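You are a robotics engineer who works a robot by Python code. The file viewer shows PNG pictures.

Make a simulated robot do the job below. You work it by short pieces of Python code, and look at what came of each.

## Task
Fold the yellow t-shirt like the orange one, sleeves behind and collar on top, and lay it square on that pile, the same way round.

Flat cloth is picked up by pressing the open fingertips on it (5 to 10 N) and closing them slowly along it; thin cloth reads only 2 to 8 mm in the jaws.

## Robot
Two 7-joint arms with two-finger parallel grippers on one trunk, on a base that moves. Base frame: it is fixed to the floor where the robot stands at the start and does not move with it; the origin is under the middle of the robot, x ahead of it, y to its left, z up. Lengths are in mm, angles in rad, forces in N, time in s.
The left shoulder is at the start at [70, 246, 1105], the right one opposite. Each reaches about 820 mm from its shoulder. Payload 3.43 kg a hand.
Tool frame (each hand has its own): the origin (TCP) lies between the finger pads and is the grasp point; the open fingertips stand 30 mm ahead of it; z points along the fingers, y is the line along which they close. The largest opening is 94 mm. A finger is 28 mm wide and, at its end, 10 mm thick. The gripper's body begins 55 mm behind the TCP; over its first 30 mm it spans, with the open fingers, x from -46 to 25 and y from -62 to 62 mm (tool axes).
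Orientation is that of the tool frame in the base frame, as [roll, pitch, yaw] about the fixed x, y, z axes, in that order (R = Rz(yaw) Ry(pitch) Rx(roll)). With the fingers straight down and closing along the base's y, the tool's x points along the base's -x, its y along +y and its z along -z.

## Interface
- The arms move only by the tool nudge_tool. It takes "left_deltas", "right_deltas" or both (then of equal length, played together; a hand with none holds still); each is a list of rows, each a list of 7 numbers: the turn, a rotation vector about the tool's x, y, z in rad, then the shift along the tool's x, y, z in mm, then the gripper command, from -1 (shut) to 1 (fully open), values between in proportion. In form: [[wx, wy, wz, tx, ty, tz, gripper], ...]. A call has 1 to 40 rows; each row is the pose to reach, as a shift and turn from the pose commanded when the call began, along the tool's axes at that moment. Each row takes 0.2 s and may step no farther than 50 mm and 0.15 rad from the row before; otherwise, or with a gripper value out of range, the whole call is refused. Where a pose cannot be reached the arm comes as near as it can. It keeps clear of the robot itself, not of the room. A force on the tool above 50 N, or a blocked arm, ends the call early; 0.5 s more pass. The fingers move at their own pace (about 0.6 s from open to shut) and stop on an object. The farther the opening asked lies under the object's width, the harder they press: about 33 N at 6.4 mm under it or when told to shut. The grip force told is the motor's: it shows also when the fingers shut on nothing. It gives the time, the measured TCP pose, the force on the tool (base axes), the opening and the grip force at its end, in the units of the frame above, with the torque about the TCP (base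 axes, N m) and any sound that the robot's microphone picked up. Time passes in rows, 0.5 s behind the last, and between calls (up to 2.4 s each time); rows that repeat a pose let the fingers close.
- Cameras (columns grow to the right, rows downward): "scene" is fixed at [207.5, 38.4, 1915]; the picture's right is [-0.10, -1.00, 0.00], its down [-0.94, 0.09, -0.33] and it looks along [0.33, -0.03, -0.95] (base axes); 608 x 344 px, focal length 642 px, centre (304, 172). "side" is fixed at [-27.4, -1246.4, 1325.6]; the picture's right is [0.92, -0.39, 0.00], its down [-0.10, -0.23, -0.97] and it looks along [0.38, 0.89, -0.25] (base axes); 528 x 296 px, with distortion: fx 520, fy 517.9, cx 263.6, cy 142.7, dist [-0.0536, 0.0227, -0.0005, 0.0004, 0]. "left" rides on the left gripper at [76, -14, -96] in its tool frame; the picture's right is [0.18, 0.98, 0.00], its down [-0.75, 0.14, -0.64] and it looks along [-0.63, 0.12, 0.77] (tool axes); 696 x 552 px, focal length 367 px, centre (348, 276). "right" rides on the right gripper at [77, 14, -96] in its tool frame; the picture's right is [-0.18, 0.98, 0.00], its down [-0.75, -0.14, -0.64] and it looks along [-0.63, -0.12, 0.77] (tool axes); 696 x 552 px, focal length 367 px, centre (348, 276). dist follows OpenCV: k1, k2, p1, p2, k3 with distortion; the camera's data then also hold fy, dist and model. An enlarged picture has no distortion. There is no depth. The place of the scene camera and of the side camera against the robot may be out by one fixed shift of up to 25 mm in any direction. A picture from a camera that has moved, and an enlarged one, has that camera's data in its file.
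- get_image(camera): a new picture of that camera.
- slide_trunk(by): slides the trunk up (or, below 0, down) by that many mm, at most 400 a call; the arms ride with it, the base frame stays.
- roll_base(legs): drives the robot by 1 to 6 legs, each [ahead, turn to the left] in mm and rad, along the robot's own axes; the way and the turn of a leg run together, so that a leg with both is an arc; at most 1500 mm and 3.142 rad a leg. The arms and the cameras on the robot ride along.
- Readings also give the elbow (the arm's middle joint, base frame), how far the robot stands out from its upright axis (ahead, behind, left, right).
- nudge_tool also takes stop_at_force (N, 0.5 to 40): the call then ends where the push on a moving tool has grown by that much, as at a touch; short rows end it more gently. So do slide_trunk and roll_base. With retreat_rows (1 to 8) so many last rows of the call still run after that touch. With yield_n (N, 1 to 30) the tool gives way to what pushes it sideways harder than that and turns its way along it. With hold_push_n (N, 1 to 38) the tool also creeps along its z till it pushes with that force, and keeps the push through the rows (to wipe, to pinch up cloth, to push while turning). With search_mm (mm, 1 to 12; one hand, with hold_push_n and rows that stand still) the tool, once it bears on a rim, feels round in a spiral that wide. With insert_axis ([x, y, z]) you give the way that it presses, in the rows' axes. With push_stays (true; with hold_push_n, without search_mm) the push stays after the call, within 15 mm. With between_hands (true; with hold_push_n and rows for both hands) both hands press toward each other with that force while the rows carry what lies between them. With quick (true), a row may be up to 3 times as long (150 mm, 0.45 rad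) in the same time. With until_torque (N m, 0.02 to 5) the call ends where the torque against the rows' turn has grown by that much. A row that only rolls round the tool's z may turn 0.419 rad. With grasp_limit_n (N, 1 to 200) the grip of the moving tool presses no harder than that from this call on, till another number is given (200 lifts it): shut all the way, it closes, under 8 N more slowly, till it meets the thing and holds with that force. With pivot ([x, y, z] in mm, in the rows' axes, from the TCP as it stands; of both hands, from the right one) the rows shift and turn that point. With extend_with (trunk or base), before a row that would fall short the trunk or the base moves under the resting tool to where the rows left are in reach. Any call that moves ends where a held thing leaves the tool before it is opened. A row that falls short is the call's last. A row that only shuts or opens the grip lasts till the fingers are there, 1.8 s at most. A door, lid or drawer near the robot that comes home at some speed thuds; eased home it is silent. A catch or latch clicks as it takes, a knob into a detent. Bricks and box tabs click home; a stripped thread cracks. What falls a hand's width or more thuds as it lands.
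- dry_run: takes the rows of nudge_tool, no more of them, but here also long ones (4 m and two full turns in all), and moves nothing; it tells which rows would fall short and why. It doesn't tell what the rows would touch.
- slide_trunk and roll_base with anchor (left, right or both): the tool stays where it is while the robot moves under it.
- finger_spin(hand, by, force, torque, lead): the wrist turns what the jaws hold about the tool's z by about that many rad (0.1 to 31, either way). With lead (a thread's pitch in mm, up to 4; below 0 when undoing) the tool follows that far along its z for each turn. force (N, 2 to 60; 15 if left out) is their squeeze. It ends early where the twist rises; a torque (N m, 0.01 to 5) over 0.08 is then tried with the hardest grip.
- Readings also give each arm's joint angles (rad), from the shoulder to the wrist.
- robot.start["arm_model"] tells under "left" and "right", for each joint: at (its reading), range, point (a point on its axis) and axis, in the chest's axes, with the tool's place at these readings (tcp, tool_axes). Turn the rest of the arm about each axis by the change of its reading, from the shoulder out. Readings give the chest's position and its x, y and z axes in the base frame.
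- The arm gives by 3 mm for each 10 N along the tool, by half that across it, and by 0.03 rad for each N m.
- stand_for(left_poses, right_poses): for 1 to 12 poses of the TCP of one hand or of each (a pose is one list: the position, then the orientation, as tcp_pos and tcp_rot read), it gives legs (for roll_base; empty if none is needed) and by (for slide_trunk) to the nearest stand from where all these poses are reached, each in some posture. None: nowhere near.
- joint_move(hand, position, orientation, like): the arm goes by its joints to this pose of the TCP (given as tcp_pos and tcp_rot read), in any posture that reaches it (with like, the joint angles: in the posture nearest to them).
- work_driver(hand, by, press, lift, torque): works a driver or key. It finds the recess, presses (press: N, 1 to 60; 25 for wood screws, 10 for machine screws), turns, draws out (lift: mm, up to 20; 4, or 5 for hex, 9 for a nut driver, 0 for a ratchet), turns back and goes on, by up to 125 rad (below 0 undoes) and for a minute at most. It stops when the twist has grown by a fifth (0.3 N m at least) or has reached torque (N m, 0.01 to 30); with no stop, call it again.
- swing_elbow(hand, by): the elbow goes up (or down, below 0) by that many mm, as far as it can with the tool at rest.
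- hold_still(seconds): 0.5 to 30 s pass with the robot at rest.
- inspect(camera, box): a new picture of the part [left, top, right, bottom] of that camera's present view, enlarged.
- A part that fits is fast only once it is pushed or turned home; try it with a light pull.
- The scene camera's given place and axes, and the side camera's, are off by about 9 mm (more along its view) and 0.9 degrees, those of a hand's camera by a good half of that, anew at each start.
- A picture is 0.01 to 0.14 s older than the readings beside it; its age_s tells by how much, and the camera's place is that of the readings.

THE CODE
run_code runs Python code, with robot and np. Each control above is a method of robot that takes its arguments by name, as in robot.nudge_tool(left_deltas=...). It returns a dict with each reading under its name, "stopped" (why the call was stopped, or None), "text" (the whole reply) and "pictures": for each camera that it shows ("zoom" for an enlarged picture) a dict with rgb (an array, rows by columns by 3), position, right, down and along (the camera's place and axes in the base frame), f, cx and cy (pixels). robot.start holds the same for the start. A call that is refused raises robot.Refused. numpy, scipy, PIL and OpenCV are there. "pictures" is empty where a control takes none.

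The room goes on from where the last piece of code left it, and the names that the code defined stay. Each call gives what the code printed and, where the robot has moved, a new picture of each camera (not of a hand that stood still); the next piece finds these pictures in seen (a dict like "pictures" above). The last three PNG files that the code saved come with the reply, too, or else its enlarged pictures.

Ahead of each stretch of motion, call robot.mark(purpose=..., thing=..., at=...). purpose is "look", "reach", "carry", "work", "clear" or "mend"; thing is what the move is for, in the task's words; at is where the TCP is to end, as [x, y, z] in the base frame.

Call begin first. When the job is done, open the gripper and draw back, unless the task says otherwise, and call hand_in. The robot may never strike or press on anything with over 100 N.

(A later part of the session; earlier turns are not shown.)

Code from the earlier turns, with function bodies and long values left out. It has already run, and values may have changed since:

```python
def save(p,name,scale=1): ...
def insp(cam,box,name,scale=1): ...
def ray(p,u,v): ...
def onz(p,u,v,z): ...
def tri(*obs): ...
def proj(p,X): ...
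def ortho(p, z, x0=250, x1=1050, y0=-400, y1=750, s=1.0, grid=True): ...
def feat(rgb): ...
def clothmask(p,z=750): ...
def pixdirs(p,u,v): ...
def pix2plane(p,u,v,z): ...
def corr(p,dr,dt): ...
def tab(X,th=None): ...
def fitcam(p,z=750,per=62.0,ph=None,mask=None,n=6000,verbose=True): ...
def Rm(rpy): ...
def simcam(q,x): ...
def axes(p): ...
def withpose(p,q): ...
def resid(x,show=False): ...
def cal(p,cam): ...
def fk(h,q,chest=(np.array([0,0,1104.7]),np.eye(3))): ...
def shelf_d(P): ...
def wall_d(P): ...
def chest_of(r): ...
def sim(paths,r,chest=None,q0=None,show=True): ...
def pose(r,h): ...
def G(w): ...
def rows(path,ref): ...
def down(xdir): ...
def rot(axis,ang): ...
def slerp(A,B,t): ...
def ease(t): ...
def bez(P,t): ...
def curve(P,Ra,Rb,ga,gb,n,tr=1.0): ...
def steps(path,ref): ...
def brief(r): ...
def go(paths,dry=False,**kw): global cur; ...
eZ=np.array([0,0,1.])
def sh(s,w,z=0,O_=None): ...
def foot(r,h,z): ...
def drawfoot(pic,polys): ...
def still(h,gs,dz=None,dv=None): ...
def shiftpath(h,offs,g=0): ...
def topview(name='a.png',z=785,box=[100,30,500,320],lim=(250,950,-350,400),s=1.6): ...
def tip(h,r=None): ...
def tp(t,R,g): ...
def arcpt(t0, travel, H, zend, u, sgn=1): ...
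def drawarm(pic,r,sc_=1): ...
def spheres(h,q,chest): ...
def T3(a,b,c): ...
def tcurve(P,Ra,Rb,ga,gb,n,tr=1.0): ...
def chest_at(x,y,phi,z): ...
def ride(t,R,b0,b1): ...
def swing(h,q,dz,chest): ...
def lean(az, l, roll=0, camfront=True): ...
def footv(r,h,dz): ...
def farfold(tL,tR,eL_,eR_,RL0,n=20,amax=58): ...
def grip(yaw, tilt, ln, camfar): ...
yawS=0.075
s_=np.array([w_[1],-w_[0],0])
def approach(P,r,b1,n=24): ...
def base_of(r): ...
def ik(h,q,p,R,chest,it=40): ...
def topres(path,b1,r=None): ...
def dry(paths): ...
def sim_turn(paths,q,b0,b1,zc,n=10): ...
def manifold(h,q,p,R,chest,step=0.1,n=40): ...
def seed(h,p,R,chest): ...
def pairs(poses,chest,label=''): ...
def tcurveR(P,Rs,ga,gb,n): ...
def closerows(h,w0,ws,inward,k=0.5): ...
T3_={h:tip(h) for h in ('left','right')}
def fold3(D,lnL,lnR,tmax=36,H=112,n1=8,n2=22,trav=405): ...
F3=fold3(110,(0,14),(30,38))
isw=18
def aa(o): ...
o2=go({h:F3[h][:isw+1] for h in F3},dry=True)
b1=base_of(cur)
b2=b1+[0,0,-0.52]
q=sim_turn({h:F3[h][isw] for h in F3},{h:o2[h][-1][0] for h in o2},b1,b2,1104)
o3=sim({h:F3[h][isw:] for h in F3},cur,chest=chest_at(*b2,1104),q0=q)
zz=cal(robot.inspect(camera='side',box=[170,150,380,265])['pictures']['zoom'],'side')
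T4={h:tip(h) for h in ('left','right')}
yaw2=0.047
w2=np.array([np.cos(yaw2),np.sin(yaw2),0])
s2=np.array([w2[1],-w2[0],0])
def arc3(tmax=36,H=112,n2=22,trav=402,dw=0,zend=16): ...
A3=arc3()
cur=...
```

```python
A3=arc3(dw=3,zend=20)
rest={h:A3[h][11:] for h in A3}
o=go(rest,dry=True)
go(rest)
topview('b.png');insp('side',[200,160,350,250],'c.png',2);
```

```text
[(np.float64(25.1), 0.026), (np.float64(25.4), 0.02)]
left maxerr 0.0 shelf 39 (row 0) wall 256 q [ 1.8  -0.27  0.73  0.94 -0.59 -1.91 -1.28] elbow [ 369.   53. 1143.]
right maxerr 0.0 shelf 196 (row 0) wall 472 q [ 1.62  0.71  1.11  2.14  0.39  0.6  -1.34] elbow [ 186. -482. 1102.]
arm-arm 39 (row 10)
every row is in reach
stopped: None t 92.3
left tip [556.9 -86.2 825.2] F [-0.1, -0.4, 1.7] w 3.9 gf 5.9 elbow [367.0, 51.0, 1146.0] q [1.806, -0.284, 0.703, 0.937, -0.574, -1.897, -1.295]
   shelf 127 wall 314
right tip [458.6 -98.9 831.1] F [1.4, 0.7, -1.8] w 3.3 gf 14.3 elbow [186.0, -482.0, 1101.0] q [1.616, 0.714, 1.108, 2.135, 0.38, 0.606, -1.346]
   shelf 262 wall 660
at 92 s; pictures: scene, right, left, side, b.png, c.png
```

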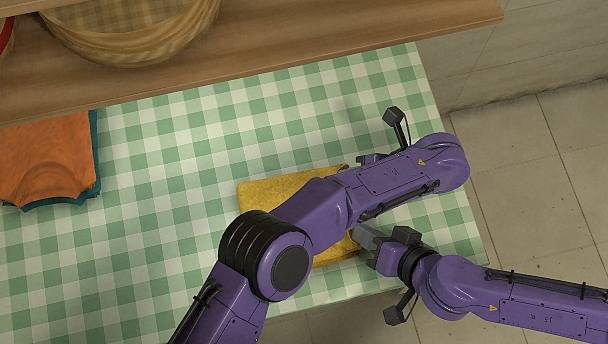

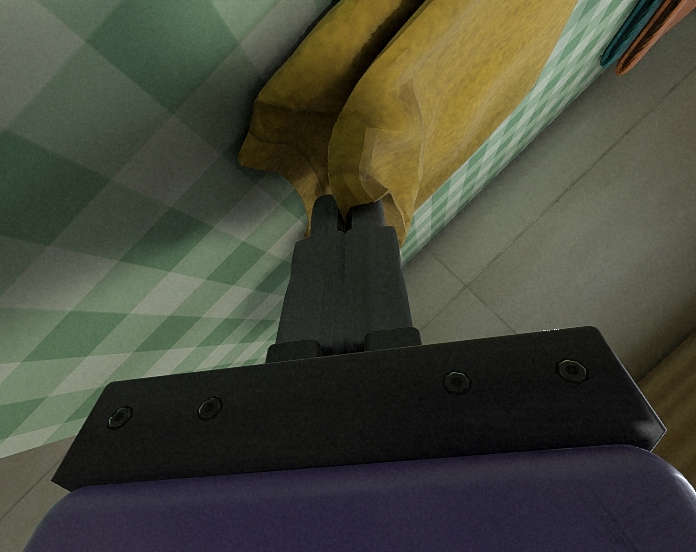

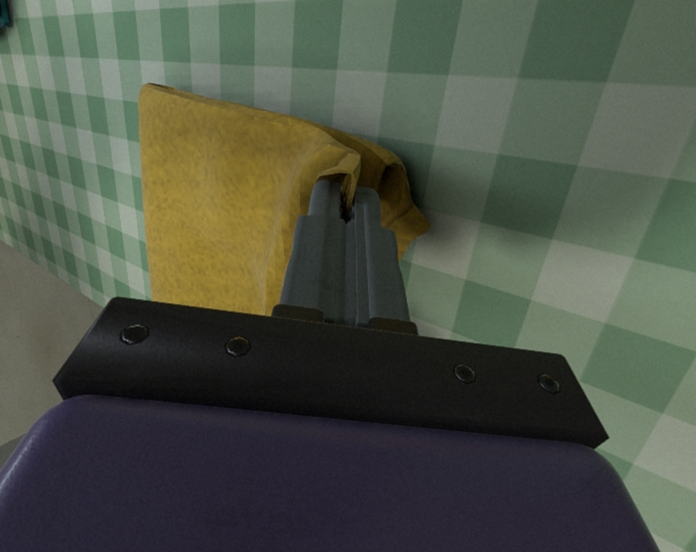

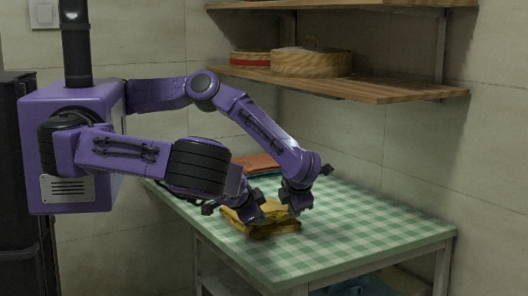

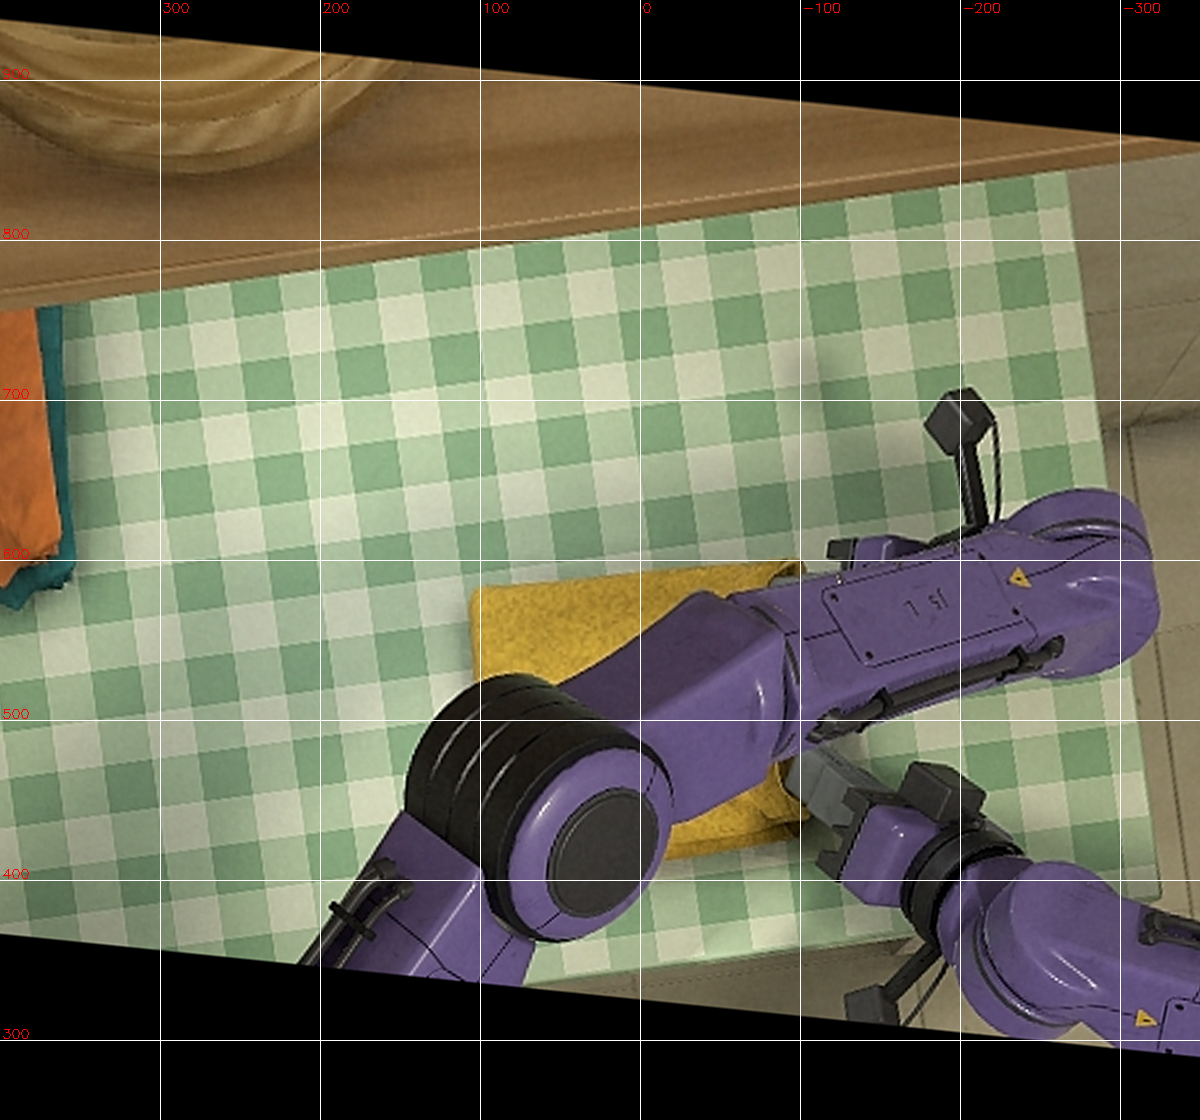

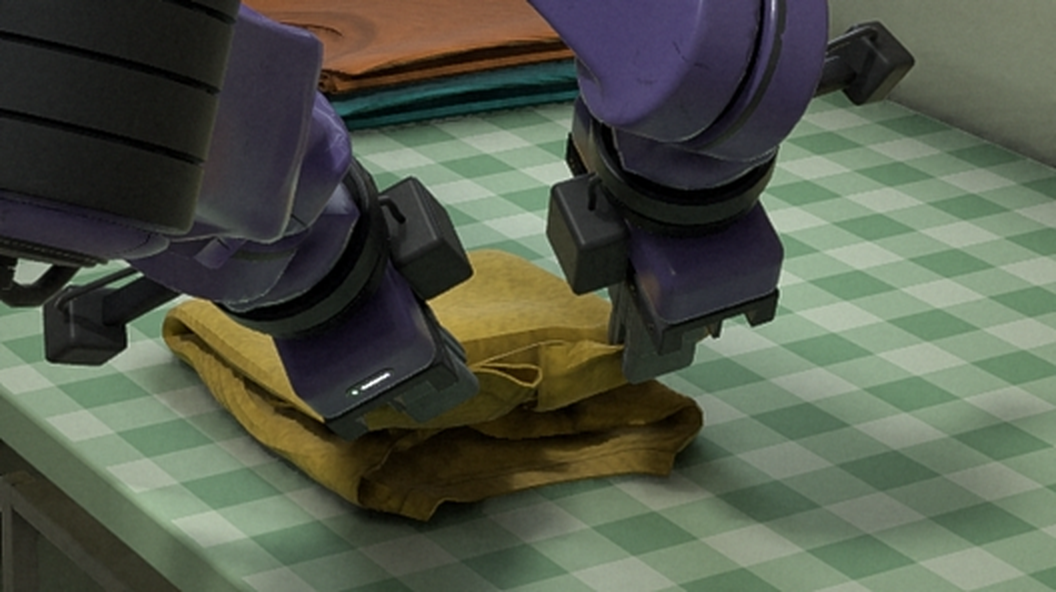

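```python
offs=[(0,-4,0,36),(1,-7,8,36),(6,-9,13,36),(13,-10,14,35),(22,-10,14,33),(32,-8,14,30),(41,-2,18,27),(47,10,24,24),(50,24,30,22)]
P12={}
for h,ln,cf in (('left',14,True),('right',38,False)):
    t=tip(h);P12[h]=[tp(t+s2*a+eZ*b,grip(yaw2,tl_,ln,cf),g) for a,b,g,tl_ in offs]
o=go(P12,dry=True)
robot.mark(purpose='clear',thing='yellow t-shirt (hem)',at=list(map(float,P12['left'][-1][0])))
go(P12)
insp('left',[60,20,440,320],'a.png',1.4);insp('right',[250,0,650,300],'b.png',1.4);insp('side',[200,160,350,250],'c.png',2);
```

```text
[(np.float64(14.5), 0.052), (np.float64(14.5), 0.052)]
left maxerr 0.2 shelf 99 (row 8) wall 311 q [ 1.88 -0.24  0.81  0.97 -0.62 -1.72 -1.34] elbow [ 369.   61. 1168.]
right maxerr 0.2 shelf 246 (row 8) wall 660 q [ 1.9   0.71  0.96  2.19  0.58  0.73 -1.57] elbow [ 177. -481. 1164.]
arm-arm 39 (row 3)
every row is in reach
stopped: None t 94.7
left tip [ 559.1 -136.8  848.5] F [1.3, 0.0, 0.6] w 30.0 gf 0.1 elbow [370.0, 62.0, 1166.0] q [1.869, -0.234, 0.824, 0.967, -0.637, -1.726, -1.33]
   shelf 99 wall 311
right tip [ 460.8 -149.2  855. ] F [2.1, 0.8, -1.0] w 29.4 gf 0.0 elbow [177.0, -481.0, 1164.0] q [1.899, 0.714, 0.962, 2.194, 0.586, 0.719, -1.566]
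   shelf 246 wall 686
at 95 s; pictures: scene, right, left, side, a.png, b.png, c.png
```

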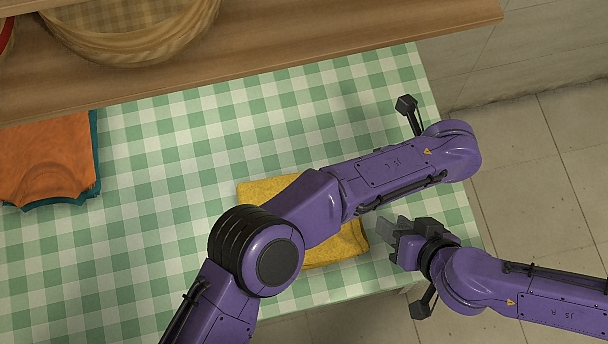

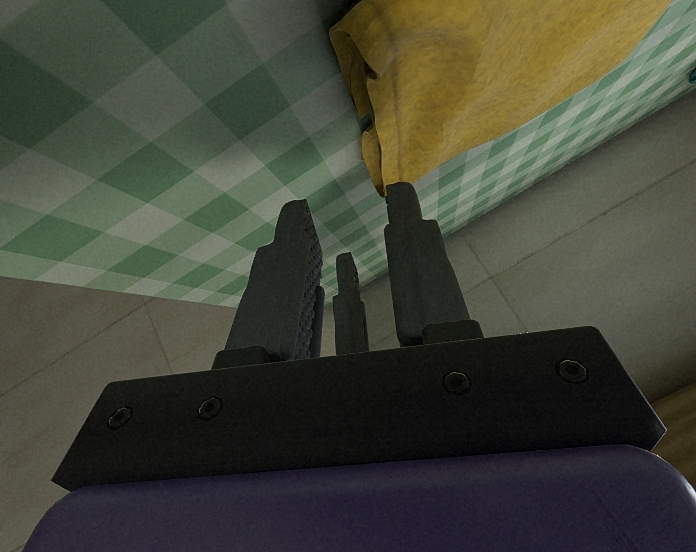

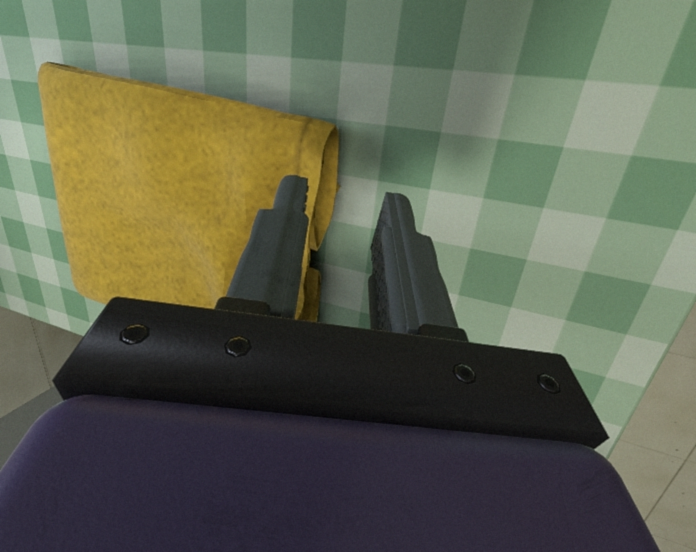

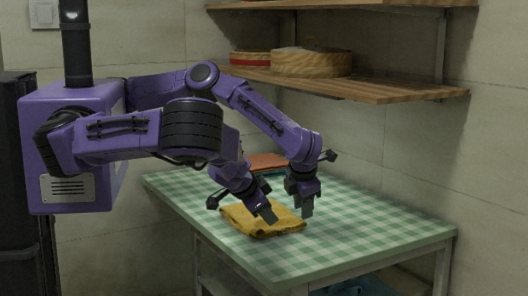

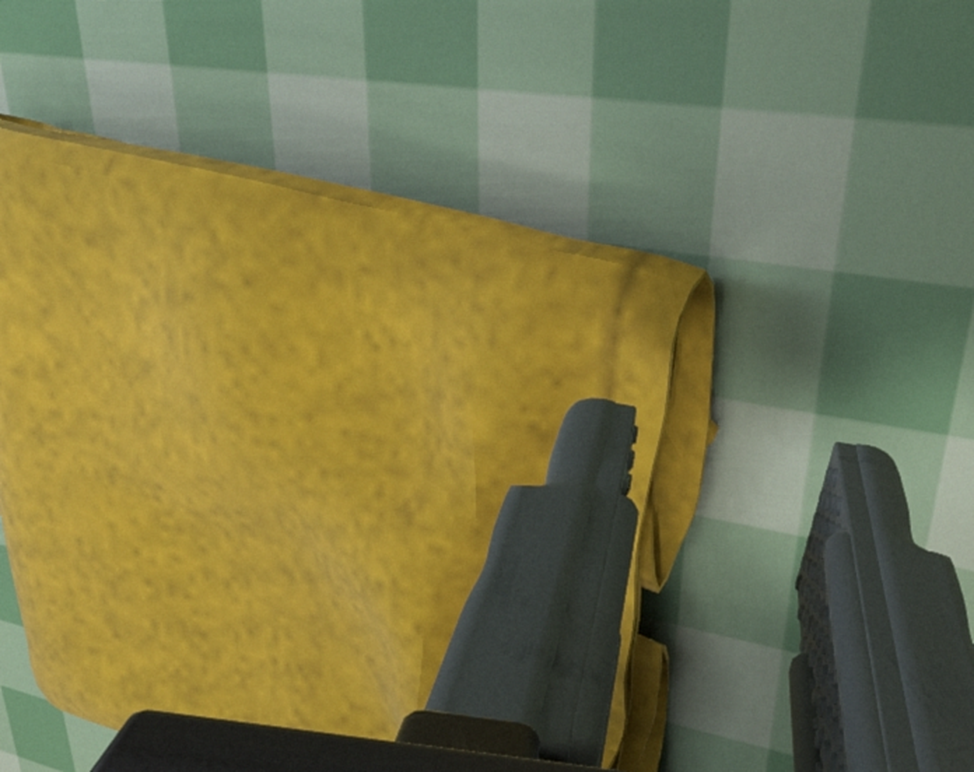

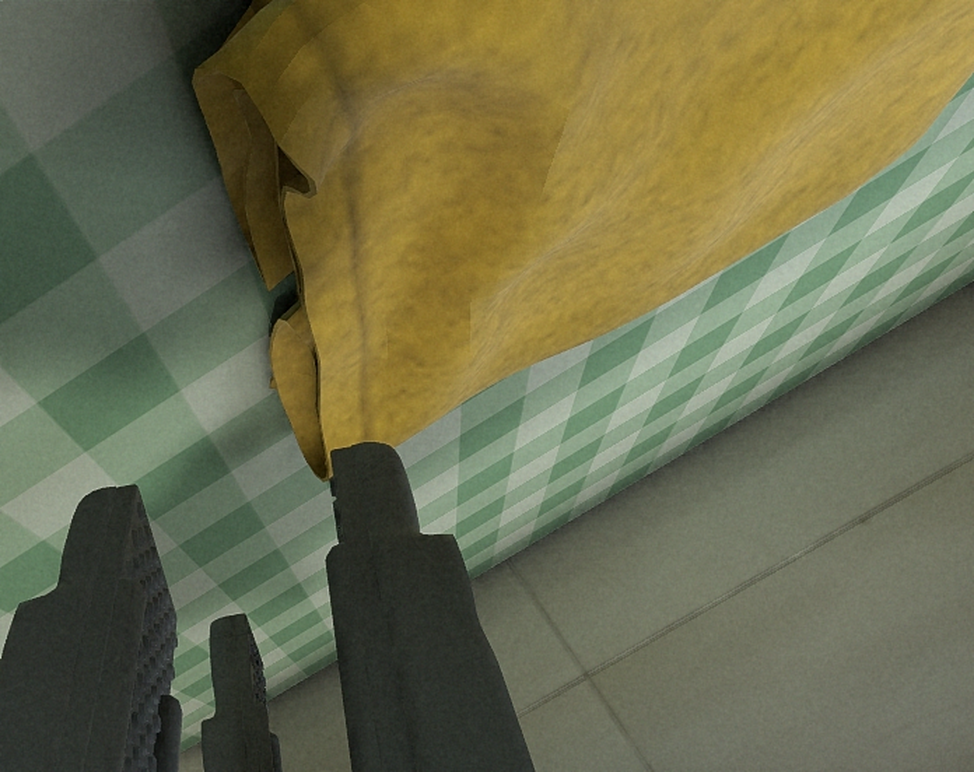

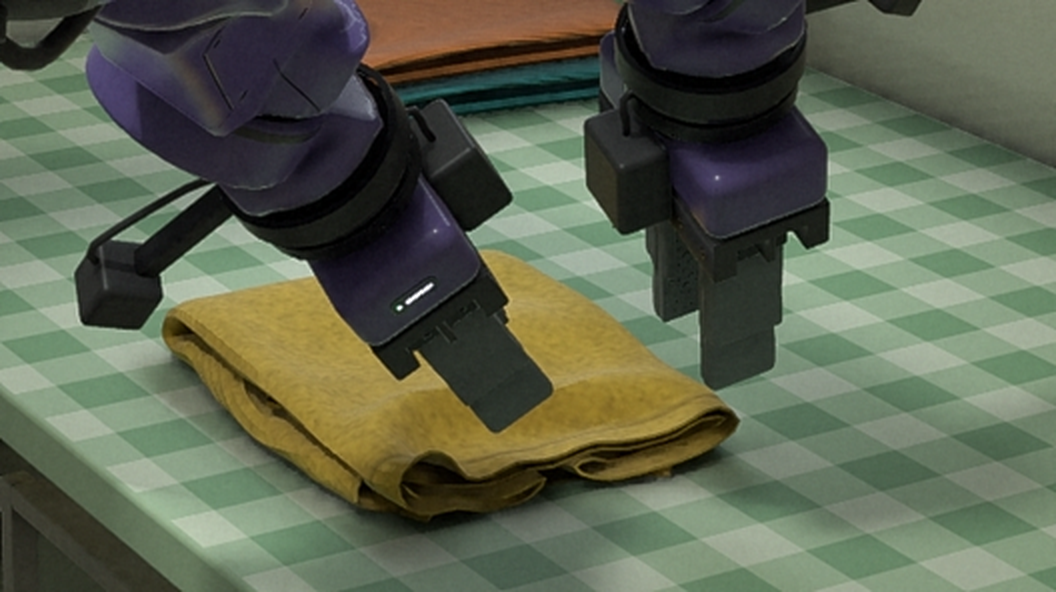

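```python
qL=cal(robot.inspect(camera='left',box=[10,30,200,330])['pictures']['zoom'],'left');save(qL,'a.png',1.3)
qS=cal(insp('side',[210,185,290,230],'b.png',2),'side')
qT=cal(insp('scene',[220,160,380,280],'c.png',2),'scene')
```

```text
at 95 s; pictures: a.png, b.png, c.png
```

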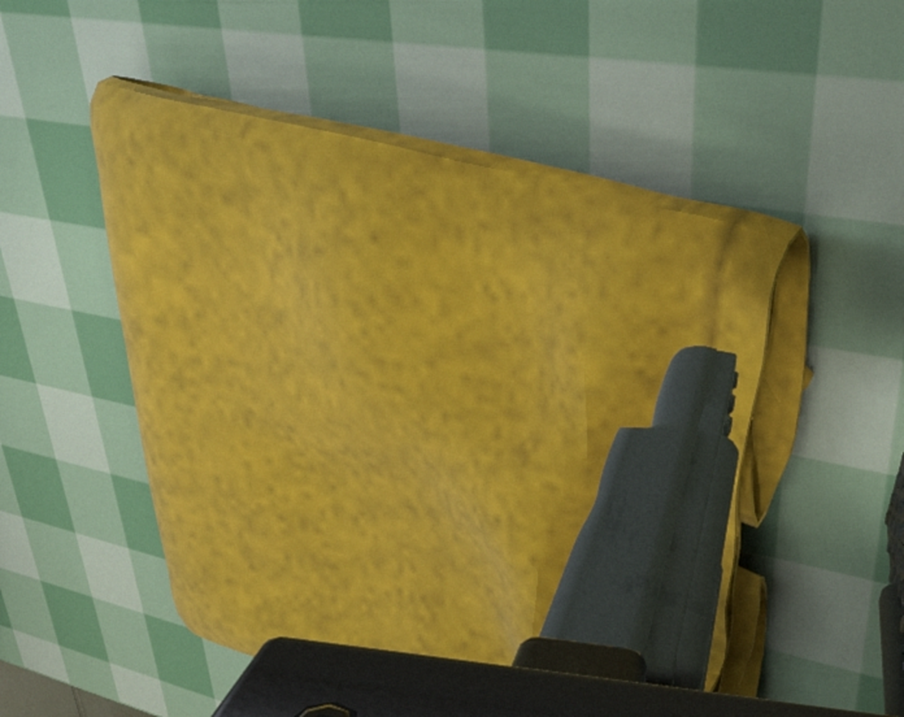

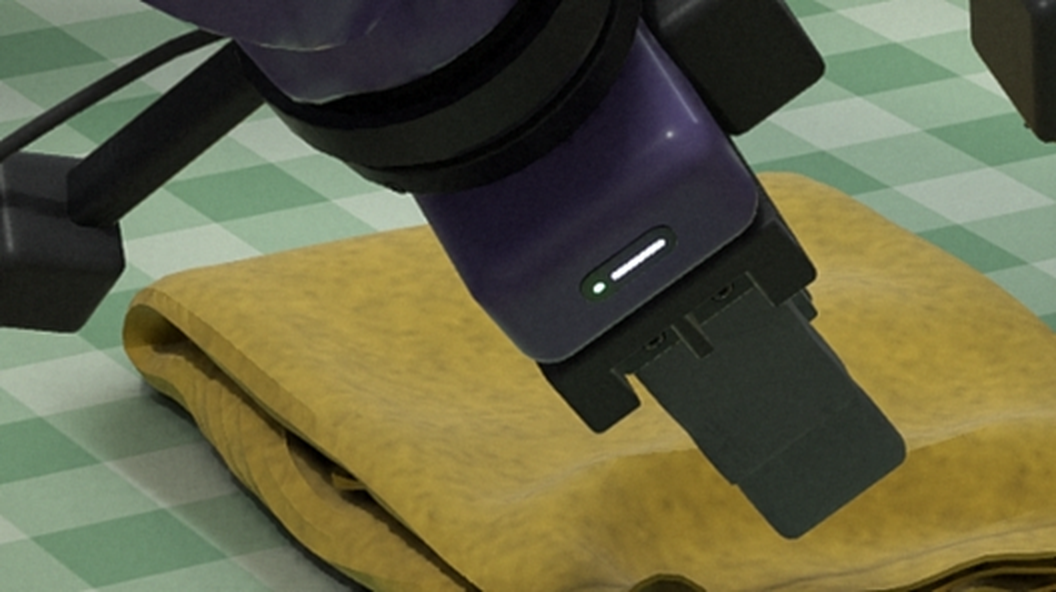

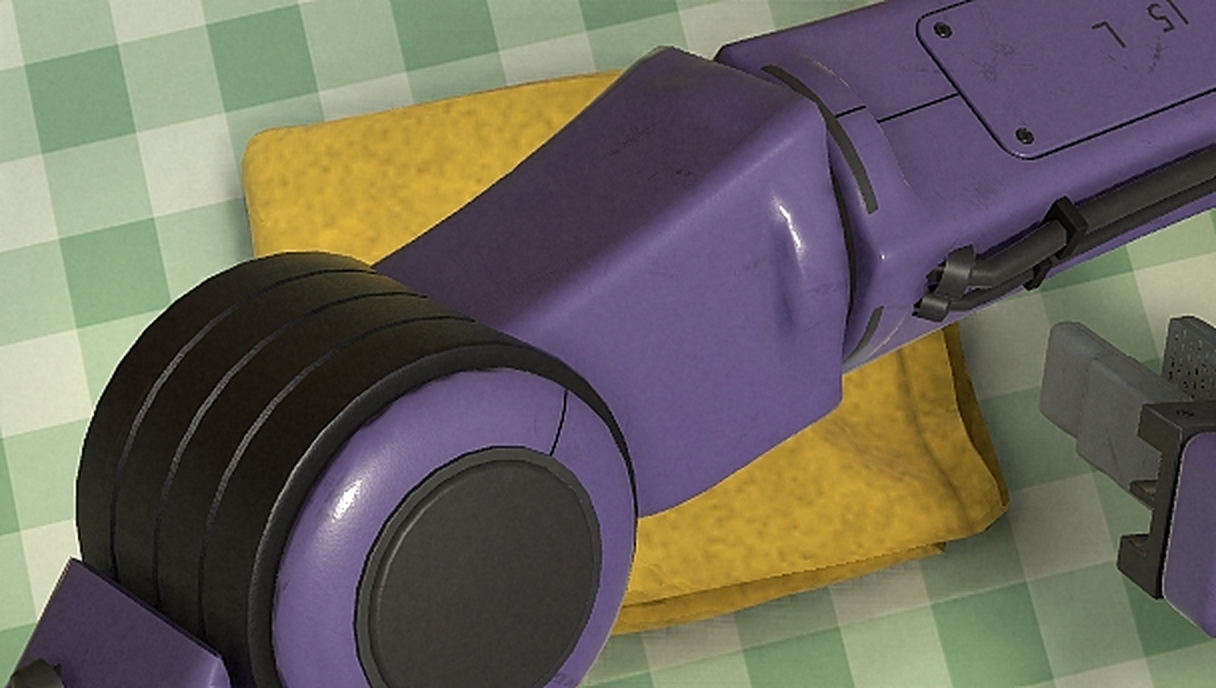

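```python
print('far',tri((qL,95/1.3,92/1.3),(qT,248/2,145/2),(qS,775/2,173/2)))
print('near',tri((qL,183/1.3,618/1.3),(qS,160/2,282/2)))
print('near side lower',[onz(qS,u/2,v/2,z).round() for u,v,z in ((123,325,797),(123,325,792),(140,375,785))])
b0=base_of(cur);bH=np.array([66,6,0.45])
for k in np.linspace(0,1,5):
    b=b0+(bH-b0)*k;ch=chest_at(*b,1104);s=''
    for h in ('left','right'):
        S=spheres(h,cur[h+'_joint angles'],ch);s+=' %s shelf %.0f wall %.0f'%(h,(shelf_d(S[:,:3])-S[:,3]).min(),(wall_d(S[:,:3])-S[:,3]).min())
    print(k,s)
```

```text
far (array([572. , 103.3, 800.6]), [2.4, 2.1, 1.2])
near (array([414.1,  80.7, 806.4]), [0.3, 0.3])
near side lower [array([406.,  82., 797.]), array([410.,  94., 792.]), array([409.,  81., 785.])]
0.0  left shelf 101 wall 311 right shelf 247 wall 687
0.25  left shelf 52 wall 274 right shelf 209 wall 617
0.5  left shelf 26 wall 242 right shelf 180 wall 543
0.75  left shelf 15 wall 218 right shelf 144 wall 467
1.0  left shelf 14 wall 201 right shelf 67 wall 391
at 95 s; pictures: none, as the robot has not moved
```

```python
psi0=0.11;psi1=0.075+np.pi/2
def WS(psi): return np.array([np.cos(psi),np.sin(psi),0]),np.array([np.sin(psi),-np.cos(psi),0])
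def pairpose(C,psi,beta,lnL,lnR,g,wl=57,wr=-46):
    w,s=WS(psi)
    return {'left':tp(C+w*wl,grip(psi,-beta,lnL,True),g),'right':tp(C+w*wr+eZ*5,grip(psi,-beta,lnR,False),g)}
def seq(L): return {h:[x[h] for x in L] for h in ('left','right')}
wC,sC=WS(psi0);CR=np.array([492,94,0.])
C0_=CR+sC*17+eZ*797
def carry(lnL=6,lnR=30,b1_=66):
    L=[]
    for t in np.linspace(0,1,25)[1:]:
        e=ease(t)
        C=bez([C0_,[485,70,930],[480,200,1015],[500,330,1005],[520,434,1005]],e)
        L.append(pairpose(C,psi0+(psi1-psi0)*np.clip((e-0.15)/0.8,0,1),40+(b1_-40)*min(1,e*1.3),lnL,lnR,0))
    return L
def lay(lnL=6,lnR=30,b1_=66,b2_=50):
    return [pairpose(bez([[520,434,1005],[600,440,1000],[680,446,930],[745,452,865]],t),psi1,b1_+(b2_-b1_)*np.clip((t-0.5)/0.5,0,1),lnL,lnR,0) for t in np.linspace(0,1,15)[1:]]
def report(o):
    for h in o:
        print('  ',h,'err',[round(l[1]) for l in o[h] if l[1]>1],'\n     shelf',[round(l[2]) for l in o[h]],'\n     wall',[round(l[3]) for l in o[h]] if h=='left' else '','\n     q56',[(round(l[0][4],1),round(l[0][5],1)) for l in o[h][::3]])
    print('   aa',aa(o))
np.set_printoptions(legacy='1.25')
hov=pairpose(CR-sC*0+eZ*845,psi0,40,6,30,34)
PH={}
for h in hov:
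    p,R,g=hov[h];t1,R1=ride(p+30*R[:,2],R,bH,b0);t0=tip(h)
    PH[h]=tcurve([t0,t1],pose(cur,h)[1],R1,30,34,14)
o=go(PH,dry=True);report(o)
chH=chest_at(*bH,1104)
dn=seq([pairpose(CR+sC*17*t+eZ*(845-48*t),psi0,40,6,30,30) for t in np.linspace(0,1,4)])
full={h:dn[h]+seq(carry())[h]+seq(lay())[h] for h in dn}
o2=sim(full,cur,chest=chH,q0={h:o[h][-1][0] for h in o});report(o2)
```

```text
[(12.8, 0.113), (9.4, 0.113)]
left maxerr 0.0 shelf 101 (row 0) wall 272 q [ 1.53  0.31  1.36  1.5  -0.85 -0.92 -2.26] elbow [ 423.  201. 1088.]
right maxerr 0.0 shelf 248 (row 0) wall 533 q [ 2.13 -0.18  0.89  1.92  1.21  1.89 -1.81] elbow [ 261. -251. 1238.]
arm-arm 37 (row 5)
every row is in reach
   left err [] 
     shelf [101, 102, 104, 106, 107, 108, 110, 110, 111, 109, 106, 104, 105, 107] 
     wall [309, 306, 303, 299, 295, 291, 286, 283, 280, 277, 275, 273, 272, 272] 
     q56 [(-0.7, -1.7), (-0.8, -1.4), (-0.9, -1.2), (-0.9, -1.0), (-0.9, -0.9)]
   right err [] 
     shelf [248, 250, 253, 256, 260, 264, 268, 273, 274, 272, 270, 269, 269, 269] 
     wall  
     q56 [(0.6, 0.8), (0.7, 1.1), (0.9, 1.4), (1.1, 1.7), (1.2, 1.8)]
   aa [39, 39, 38, 37, 37, 37, 37, 38, 39, 40, 42, 43, 45, 46]
left maxerr 0.2 shelf 37 (row 32) wall -89 q [ 1.6   0.28  1.07  0.76 -1.4  -0.47 -1.12] elbow [ 255.  432. 1097.]
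right maxerr 6.8 shelf 35 (row 32) wall 204 q [ 1.76 -0.37  0.27  0.7   1.57  0.26 -2.97] elbow [ 429.   31. 1127.]
arm-arm 46 (row 4)
   left err [] 
     shelf [78, 91, 105, 119, 110, 100, 90, 79, 70, 70, 74, 82, 88, 84, 85, 89, 93, 96, 99, 103, 105, 106, 105, 104, 103, 101, 98, 95, 79, 65, 52, 42, 37, 38, 44, 51, 60, 53, 49, 48, 48, 52] 
     wall [54, 60, 66, 72, 68, 63, 57, 50, 39, 22, 5, -11, -26, -39, -51, -59, -66, -72, -78, -83, -86, -87, -88, -88, -88, -88, -88, -89, -87, -84, -81, -76, -71, -65, -58, -48, -35, -20, -2, 16, 17, 17] 
     q56 [(-0.8, -0.9), (-0.9, -0.8), (-0.9, -0.9), (-0.8, -0.8), (-1.0, -0.6), (-1.3, -0.4), (-1.8, -0.4), (-2.2, -0.5), (-2.3, -0.7), (-2.3, -0.7), (-2.4, -0.7), (-2.5, -0.6), (-2.3, -0.5), (-1.8, -0.4)]
   right err [7] 
     shelf [142, 134, 127, 121, 126, 133, 142, 152, 164, 180, 196, 199, 195, 192, 188, 184, 179, 173, 165, 157, 148, 139, 130, 119, 109, 100, 96, 93, 77, 63, 50, 40, 35, 36, 42, 49, 53, 47, 42, 39, 41, 48] 
     wall  
     q56 [(1.2, 1.9), (1.1, 1.8), (1.2, 1.9), (1.3, 2.0), (1.2, 2.0), (1.1, 1.9), (1.0, 1.7), (0.8, 1.5), (0.6, 1.2), (0.6, 1.1), (0.6, 1.0), (0.5, 0.9), (0.6, 0.8), (0.9, 0.6)]
   aa [46, 46, 46, 46, 46, 46, 46, 46, 46, 46, 46, 46, 46, 46, 46, 46, 46, 46, 46, 46, 46, 46, 46, 46, 46, 46, 46, 46, 46, 46, 46, 46, 46, 46, 46, 46, 46, 46, 46, 46, 46, 49]
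at 95 s; pictures: scene, side
```

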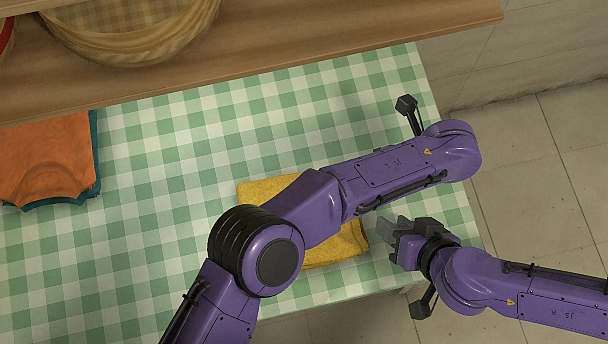

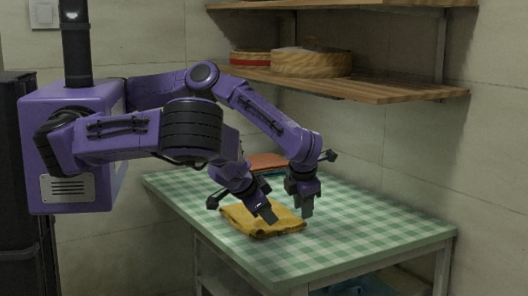

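```python
def carry2(lnL0,lnL1,lnR0,lnR1,b0_,b1_,xe=520,ze=1005):
    L=[]
    for t in np.linspace(0,1,25)[1:]:
        e=ease(t)
        C=bez([C0_,[485,70,930],[485,200,ze+10],[xe-15,330,ze],[xe,434,ze]],e)
        L.append(pairpose(C,psi0+(psi1-psi0)*np.clip((e-0.15)/0.8,0,1),b0_+(b1_-b0_)*min(1,e*1.3),lnL0+(lnL1-lnL0)*e,lnR0+(lnR1-lnR0)*e,0))
    return L
def summ(o,h): 
    L=o[h];Q=np.array([l[0] for l in L])
    return '%s err %.0f shelf %.0f wall %.0f dq %.2f q5 %.1f..%.1f q6 %.1f..%.1f q7 %.1f..%.1f q2min %.2f'%(h[0],max(l[1] for l in L),min(l[2] for l in L),min(l[3] for l in L),np.abs(np.diff(Q,axis=0)).max(),Q[:,4].min(),Q[:,4].max(),Q[:,5].min(),Q[:,5].max(),Q[:,6].min(),Q[:,6].max(),Q[:,1].min())
qH={h:o[h][-1][0] for h in o}
for lnL0,lnL1 in ((6,6),(10,22)):
  for b1_ in (52,66):
    for dz in (110,170):
        pk=pairpose(C0_,psi0,40,lnL0,30,0)['left']
        q,e=ik('left',qH['left'],pk[0],pk[1],chH);q=swing('left',q,dz,chH)
        path=seq(carry2(lnL0,lnL1,30,30,40,b1_))['left']+seq(lay(lnL1,30,b1_,50))['left']
        oo=sim({'left':path},cur,chest=chH,q0={'left':q},show=False);print(lnL0,lnL1,b1_,dz,summ(oo,'left'))
for lnR0,lnR1 in ((30,30),(33,44)):
  for b1_ in (52,66):
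    for dz in (0,-80,-140):
        pk=pairpose(C0_,psi0,40,6,lnR0,0)['right']
        q,e=ik('right',qH['right'],pk[0],pk[1],chH);q=swing('right',q,dz,chH)
        path=seq(carry2(6,6,lnR0,lnR1,40,b1_))['right']+seq(lay(6,lnR1,b1_,50))['right']
        oo=sim({'right':path},cur,chest=chH,q0={'right':q},show=False);print(lnR0,lnR1,b1_,dz,summ(oo,'right'))
```

```text
6 6 52 110 l err 0 shelf 9 wall 5 dq 0.16 q5 0.1..0.6 q6 -0.6..0.2 q7 -3.0..-2.2 q2min -0.06
6 6 52 170 l err 0 shelf 9 wall 5 dq 0.16 q5 0.1..0.6 q6 -0.6..0.2 q7 -3.0..-2.2 q2min -0.06
6 6 66 110 l err 0 shelf 37 wall -51 dq 0.21 q5 0.1..0.8 q6 -0.6..0.6 q7 -3.0..-2.4 q2min -0.11
6 6 66 170 l err 0 shelf 37 wall -51 dq 0.21 q5 0.1..0.8 q6 -0.6..0.6 q7 -3.0..-2.4 q2min -0.11
10 22 52 110 l err 20 shelf 12 wall 43 dq 0.54 q5 -0.0..1.7 q6 -0.4..0.4 q7 -3.0..-2.5 q2min -0.37
10 22 52 170 l err 20 shelf 12 wall 43 dq 0.56 q5 -0.0..1.7 q6 -0.4..0.4 q7 -3.0..-2.5 q2min -0.37
10 22 66 110 l err 20 shelf 36 wall -21 dq 0.54 q5 -0.0..1.7 q6 -0.4..1.0 q7 -3.0..-2.9 q2min -0.37
10 22 66 170 l err 20 shelf 36 wall -20 dq 0.54 q5 -0.0..1.7 q6 -0.4..1.0 q7 -3.0..-2.9 q2min -0.37
30 30 52 0 r err 7 shelf 9 wall 204 dq 0.43 q5 0.8..1.6 q6 0.3..1.9 q7 -3.0..-1.7 q2min -0.37
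30 30 52 -80 r err 7 shelf 9 wall 204 dq 0.43 q5 0.5..1.6 q6 0.3..2.4 q7 -3.0..-2.0 q2min -0.37
30 30 52 -140 r err 7 shelf 9 wall 204 dq 0.43 q5 0.0..1.6 q6 0.3..2.8 q7 -3.0..-2.4 q2min -0.37
30 30 66 0 r err 7 shelf 35 wall 204 dq 0.45 q5 0.5..1.6 q6 0.3..2.0 q7 -3.0..-1.7 q2min -0.37
30 30 66 -80 r err 7 shelf 35 wall 204 dq 0.45 q5 0.3..1.6 q6 0.3..2.5 q7 -3.0..-2.0 q2min -0.37
30 30 66 -140 r err 7 shelf 35 wall 204 dq 0.45 q5 0.0..1.6 q6 0.3..2.8 q7 -3.0..-2.4 q2min -0.37
33 44 52 0 r err 0 shelf 13 wall 216 dq 0.14 q5 0.5..1.2 q6 0.1..1.9 q7 -2.6..-1.7 q2min -0.22
33 44 52 -80 r err 0 shelf 13 wall 216 dq 0.22 q5 0.3..1.0 q6 0.1..2.5 q7 -3.0..-2.0 q2min -0.08
33 44 52 -140 r err 0 shelf 13 wall 216 dq 0.22 q5 -0.0..1.0 q6 0.1..2.8 q7 -3.0..-2.4 q2min -0.08
33 44 66 0 r err 0 shelf 33 wall 216 dq 0.16 q5 0.1..1.2 q6 0.1..2.0 q7 -2.4..-1.7 q2min -0.26
33 44 66 -80 r err 0 shelf 34 wall 216 dq 0.35 q5 0.1..0.9 q6 0.1..2.5 q7 -2.9..-2.0 q2min -0.10
33 44 66 -140 r err 0 shelf 34 wall 216 dq 0.36 q5 -0.0..1.0 q6 0.1..2.8 q7 -3.0..-2.4 q2min -0.08
at 95 s; pictures: none, as the robot has not moved
```

```python
CAML=False
def pairpose(C,psi,beta,lnL,lnR,g,wl=61,wr=-49):
    w,s=WS(psi)
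    return {'left':tp(C+w*wl,grip(psi,-beta,lnL,CAML),g),'right':tp(C+w*wr+eZ*6,grip(psi,-beta,lnR,False),g)}
for phiH in (0.45,0.35):
  chH=chest_at(66,6,phiH,1104)
  for lnL0,lnL1 in ((0,0),(0,10)):
   for b1_ in (55,66):
    for dz in (60,120,200):
        pk=pairpose(C0_,psi0,40,lnL0,30,0)['left']
        q=qH['left'].copy();q[6]+=np.pi
        q,e=ik('left',q,pk[0],pk[1],chH);q=swing('left',q,dz,chH);el=fk('left',q,chH)[2][3].round()
        path=seq(carry2(lnL0,lnL1,30,30,40,b1_))['left']+seq(lay(lnL1,30,b1_,50))['left']
        oo=sim({'left':path},cur,chest=chH,q0={'left':q},show=False);print(phiH,lnL0,lnL1,b1_,dz,el,summ(oo,'left'))
```

```text
0.45 0 0 55 60 [ 283.  386. 1112.] l err 0 shelf 14 wall -25 dq 0.19 q5 -0.5..-0.3 q6 -0.9..0.1 q7 0.5..1.3 q2min 0.11
0.45 0 0 55 120 [ 296.  329. 1172.] l err 0 shelf 14 wall 1 dq 0.19 q5 0.4..0.8 q6 -0.9..0.1 q7 0.0..0.7 q2min -0.12
0.45 0 0 55 200 [ 298.  257. 1197.] l err 0 shelf 14 wall 10 dq 0.22 q5 1.1..2.1 q6 -1.0..0.5 q7 -1.8..-0.2 q2min -0.37
0.45 0 0 66 60 [ 283.  386. 1112.] l err 0 shelf 36 wall -54 dq 0.22 q5 -0.5..-0.1 q6 -0.9..0.4 q7 0.5..1.2 q2min 0.11
0.45 0 0 66 120 [ 296.  329. 1172.] l err 0 shelf 37 wall -72 dq 0.24 q5 0.3..0.9 q6 -0.9..0.4 q7 -0.2..0.7 q2min -0.11
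0.45 0 0 66 200 [ 298.  257. 1197.] l err 0 shelf 36 wall 14 dq 0.22 q5 1.1..2.6 q6 -1.0..0.5 q7 -1.8..-0.2 q2min -0.37
0.45 0 10 55 60 [ 283.  386. 1112.] l err 0 shelf 15 wall -2 dq 0.17 q5 -0.5..0.0 q6 -0.9..0.3 q7 0.5..1.4 q2min -0.06
0.45 0 10 55 120 [ 296.  329. 1172.] l err 0 shelf 15 wall 8 dq 0.23 q5 0.4..1.2 q6 -0.8..0.4 q7 0.0..0.7 q2min -0.24
0.45 0 10 55 200 [ 298.  257. 1197.] l err 0 shelf 15 wall 59 dq 0.27 q5 1.1..2.6 q6 -1.0..0.2 q7 -1.4..-0.2 q2min -0.37
0.45 0 10 66 60 [ 283.  386. 1112.] l err 0 shelf 37 wall -31 dq 0.19 q5 -0.5..0.4 q6 -0.9..0.6 q7 0.5..1.1 q2min -0.11
0.45 0 10 66 120 [ 296.  329. 1172.] l err 0 shelf 37 wall -70 dq 0.63 q5 0.2..1.8 q6 -0.8..0.7 q7 -1.2..0.0 q2min -0.11
0.45 0 10 66 200 [ 298.  257. 1197.] l err 2 shelf 36 wall 35 dq 0.51 q5 1.1..2.8 q6 -1.0..0.3 q7 -1.5..-0.2 q2min -0.37
0.35 0 0 55 60 [ 301.  404. 1120.] l err 0 shelf 14 wall -35 dq 0.14 q5 -0.6..-0.3 q6 -0.8..0.2 q7 0.5..1.4 q2min 0.26
0.35 0 0 55 120 [ 313.  351. 1180.] l err 1 shelf 14 wall -5 dq 0.24 q5 0.2..0.4 q6 -0.8..0.1 q7 0.1..0.8 q2min 0.05
0.35 0 0 55 200 [ 315.  240. 1215.] l err 0 shelf 14 wall 33 dq 0.17 q5 1.3..2.1 q6 -1.1..-0.3 q7 -0.7..0.3 q2min -0.37
0.35 0 0 66 60 [ 301.  404. 1120.] l err 0 shelf 36 wall -59 dq 0.16 q5 -0.7..-0.3 q6 -0.8..0.4 q7 0.5..1.3 q2min 0.27
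0.35 0 0 66 120 [ 313.  351. 1180.] l err 0 shelf 37 wall -78 dq 0.19 q5 0.3..0.9 q6 -0.8..0.4 q7 -0.4..0.4 q2min 0.06
0.35 0 0 66 200 [ 315.  240. 1215.] l err 0 shelf 36 wall 31 dq 0.53 q5 1.3..2.5 q6 -1.1..-0.1 q7 -1.1..0.3 q2min -0.36
0.35 0 10 55 60 [ 301.  404. 1120.] l err 0 shelf 15 wall -11 dq 0.13 q5 -0.6..-0.1 q6 -0.8..0.3 q7 0.5..1.4 q2min 0.07
0.35 0 10 55 120 [ 313.  351. 1180.] l err 0 shelf 15 wall 7 dq 0.13 q5 0.3..1.0 q6 -0.7..0.4 q7 0.1..0.5 q2min -0.01
0.35 0 10 55 200 [ 315.  240. 1215.] l err 0 shelf 15 wall 59 dq 0.13 q5 1.3..2.5 q6 -1.0..0.1 q7 -1.0..-0.4 q2min -0.37
0.35 0 10 66 60 [ 301.  404. 1120.] l err 0 shelf 37 wall -36 dq 0.15 q5 -0.6..0.2 q6 -0.8..0.6 q7 0.5..1.1 q2min 0.05
0.35 0 10 66 120 [ 313.  351. 1180.] l err 0 shelf 37 wall -65 dq 0.38 q5 0.1..1.3 q6 -0.7..0.7 q7 -0.1..0.3 q2min -0.06
0.35 0 10 66 200 [ 315.  240. 1215.] l err 5 shelf 35 wall 59 dq 0.49 q5 1.3..2.8 q6 -1.0..0.2 q7 -1.3..-0.4 q2min -0.36
at 95 s; pictures: none, as the robot has not moved
```

```python
def carry3(lnL0,lnL1,lnR0,lnR1,b0_,b1_,xe=505,ze=1005):
    L=[]
    for t in np.linspace(0,1,25)[1:]:
        e=ease(t)
        C=bez([C0_,[465,70,900],[440,200,ze],[xe-25,330,ze],[xe,433,ze]],e)
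        L.append(pairpose(C,psi0+(psi1-psi0)*np.clip((e-0.05)/0.85,0,1),b0_+(b1_-b0_)*e,lnL0+(lnL1-lnL0)*e,lnR0+(lnR1-lnR0)*e,0))
    return L
def lay3(lnL,lnR,b1_,b2_,xe=505,ze=1005):
    return [pairpose(bez([[xe,433,ze],[585,439,965],[650,444,900],[745,452,865]],t),psi1,b1_+(b2_-b1_)*min(1,t*1.5),lnL,lnR,0) for t in np.linspace(0,1,15)[1:]]
for CAML in (True,False):
 for zc in (960,900):
  chH=chest_at(66,6,0.45,zc)
  for b1_ in (32,42):
    for dz in (40,100,160):
        pk=pairpose(C0_,psi0,40,4,30,0)['left']
        q=qH['left'].copy();q[6]+=0 if CAML else np.pi
        for z_ in np.linspace(1104,zc,5): q,e=ik('left',q,pk[0],pk[1],chest_at(66,6,0.45,z_))
        q=swing('left',q,dz,chH);el=fk('left',q,chH)[2][3].round()
        path=seq(carry3(4,12,30,30,40,b1_))['left']+seq(lay3(12,30,b1_,50))['left']
        oo=sim({'left':path},cur,chest=chH,q0={'left':q},show=False);print(CAML,zc,b1_,dz,el,summ(oo,'left'))
for zc in (960,900):
  chH=chest_at(66,6,0.45,zc)
  for b1_ in (32,42):
        pk=pairpose(C0_,psi0,40,4,32,0)['right'];q=qH['right'].copy()
        for z_ in np.linspace(1104,zc,5): q,e=ik('right',q,pk[0],pk[1],chest_at(66,6,0.45,z_))
        path=seq(carry3(4,12,32,42,40,b1_))['right']+seq(lay3(12,42,b1_,50))['right']
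        oo=sim({'right':path},cur,chest=chH,q0={'right':q},show=False);print(zc,b1_,e,summ(oo,'right'))
```

```text
True 960 32 40 [ 257.  416. 1028.] l err 0 shelf 17 wall 17 dq 0.16 q5 -1.0..-0.5 q6 -1.1..-0.4 q7 -2.3..-0.9 q2min 0.16
True 960 32 100 [ 253.  379. 1088.] l err 0 shelf 17 wall 17 dq 0.22 q5 -1.0..0.0 q6 -1.1..-0.4 q7 -2.6..-0.9 q2min 0.12
True 960 32 160 [ 249.  317. 1133.] l err 0 shelf 17 wall 17 dq 0.30 q5 -1.0..0.6 q6 -1.1..-0.4 q7 -3.0..-0.9 q2min -0.08
True 960 42 40 [ 257.  416. 1028.] l err 0 shelf 27 wall 11 dq 0.16 q5 -1.2..-0.5 q6 -1.0..-0.5 q7 -2.3..-0.8 q2min 0.20
True 960 42 100 [ 253.  379. 1088.] l err 0 shelf 27 wall 12 dq 0.27 q5 -1.2..0.0 q6 -1.0..-0.5 q7 -2.6..-0.8 q2min 0.12
True 960 42 160 [ 249.  317. 1133.] l err 0 shelf 27 wall 12 dq 0.35 q5 -1.2..0.6 q6 -1.0..-0.5 q7 -3.0..-0.8 q2min -0.07
True 900 32 40 [249. 413. 996.] l err 0 shelf 17 wall 17 dq 0.17 q5 -1.0..-0.4 q6 -1.3..-0.6 q7 -2.2..-0.9 q2min 0.17
True 900 32 100 [ 238.  373. 1057.] l err 0 shelf 17 wall 17 dq 0.19 q5 -0.8..0.1 q6 -1.3..-0.6 q7 -2.5..-1.0 q2min 0.12
True 900 32 160 [ 224.  272. 1109.] l err 0 shelf 17 wall 17 dq 0.26 q5 -0.8..0.9 q6 -1.3..-0.6 q7 -3.0..-1.0 q2min -0.17
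True 900 42 40 [249. 413. 996.] l err 0 shelf 27 wall 11 dq 0.17 q5 -1.0..-0.4 q6 -1.1..-0.7 q7 -2.2..-0.8 q2min 0.19
True 900 42 100 [ 238.  373. 1057.] l err 0 shelf 27 wall 16 dq 0.22 q5 -1.0..0.1 q6 -1.1..-0.7 q7 -2.5..-0.8 q2min 0.13
True 900 42 160 [ 224.  272. 1109.] l err 0 shelf 27 wall 16 dq 0.28 q5 -1.0..0.9 q6 -1.1..-0.7 q7 -3.0..-0.8 q2min -0.17
False 960 32 40 [ 257.  416. 1028.] l err 0 shelf 15 wall 22 dq 0.16 q5 -1.0..-0.5 q6 -1.1..-0.4 q7 0.9..2.3 q2min 0.16
False 960 32 100 [ 254.  379. 1088.] l err 0 shelf 15 wall 49 dq 0.22 q5 -1.0..0.0 q6 -1.1..-0.4 q7 0.5..2.2 q2min 0.12
False 960 32 160 [ 244.  258. 1148.] l err 0 shelf 15 wall 49 dq 0.32 q5 -1.0..1.1 q6 -1.1..-0.4 q7 -0.0..2.2 q2min -0.29
False 960 42 40 [ 257.  416. 1028.] l err 0 shelf 26 wall 11 dq 0.16 q5 -1.2..-0.5 q6 -1.0..-0.5 q7 0.9..2.4 q2min 0.20
False 960 42 100 [ 254.  379. 1088.] l err 0 shelf 26 wall 11 dq 0.27 q5 -1.2..0.0 q6 -1.0..-0.5 q7 0.5..2.4 q2min 0.12
False 960 42 160 [ 244.  258. 1148.] l err 0 shelf 26 wall 11 dq 0.35 q5 -1.2..1.2 q6 -1.0..-0.5 q7 -0.1..2.4 q2min -0.29
False 900 32 40 [249. 413. 996.] l err 0 shelf 15 wall 25 dq 0.17 q5 -1.0..-0.4 q6 -1.3..-0.6 q7 0.9..2.2 q2min 0.17
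False 900 32 100 [ 238.  373. 1057.] l err 0 shelf 15 wall 52 dq 0.19 q5 -0.8..0.1 q6 -1.3..-0.6 q7 0.6..2.2 q2min 0.12
False 900 32 160 [ 222.  244. 1111.] l err 0 shelf 15 wall 52 dq 0.28 q5 -0.8..1.2 q6 -1.3..-0.6 q7 0.1..2.2 q2min -0.30
False 900 42 40 [249. 413. 996.] l err 0 shelf 26 wall 11 dq 0.17 q5 -1.0..-0.4 q6 -1.1..-0.7 q7 0.9..2.3 q2min 0.19
False 900 42 100 [ 238.  373. 1057.] l err 0 shelf 26 wall 17 dq 0.22 q5 -1.0..0.1 q6 -1.1..-0.7 q7 0.6..2.3 q2min 0.13
False 900 42 160 [ 222.  244. 1111.] l err 0 shelf 26 wall 17 dq 0.28 q5 -1.0..1.2 q6 -1.2..-0.7 q7 0.1..2.3 q2min -0.30
960 32 0.012230589325231755 r err 36 shelf 18 wall 224 dq 0.33 q5 1.2..1.7 q6 0.0..2.0 q7 -3.0..-2.0 q2min -0.22
960 42 0.012230589325231755 r err 15 shelf 31 wall 221 dq 0.33 q5 1.1..1.7 q6 0.0..2.0 q7 -3.0..-2.0 q2min -0.22
900 32 0.04518454725523569 r err 60 shelf 19 wall 230 dq 0.36 q5 1.3..1.6 q6 0.0..2.1 q7 -3.0..-2.2 q2min -0.18
900 42 0.04518454725523569 r err 39 shelf 29 wall 228 dq 0.39 q5 1.2..1.6 q6 0.1..2.1 q7 -3.0..-2.2 q2min -0.18
at 95 s; pictures: none, as the robot has not moved
```

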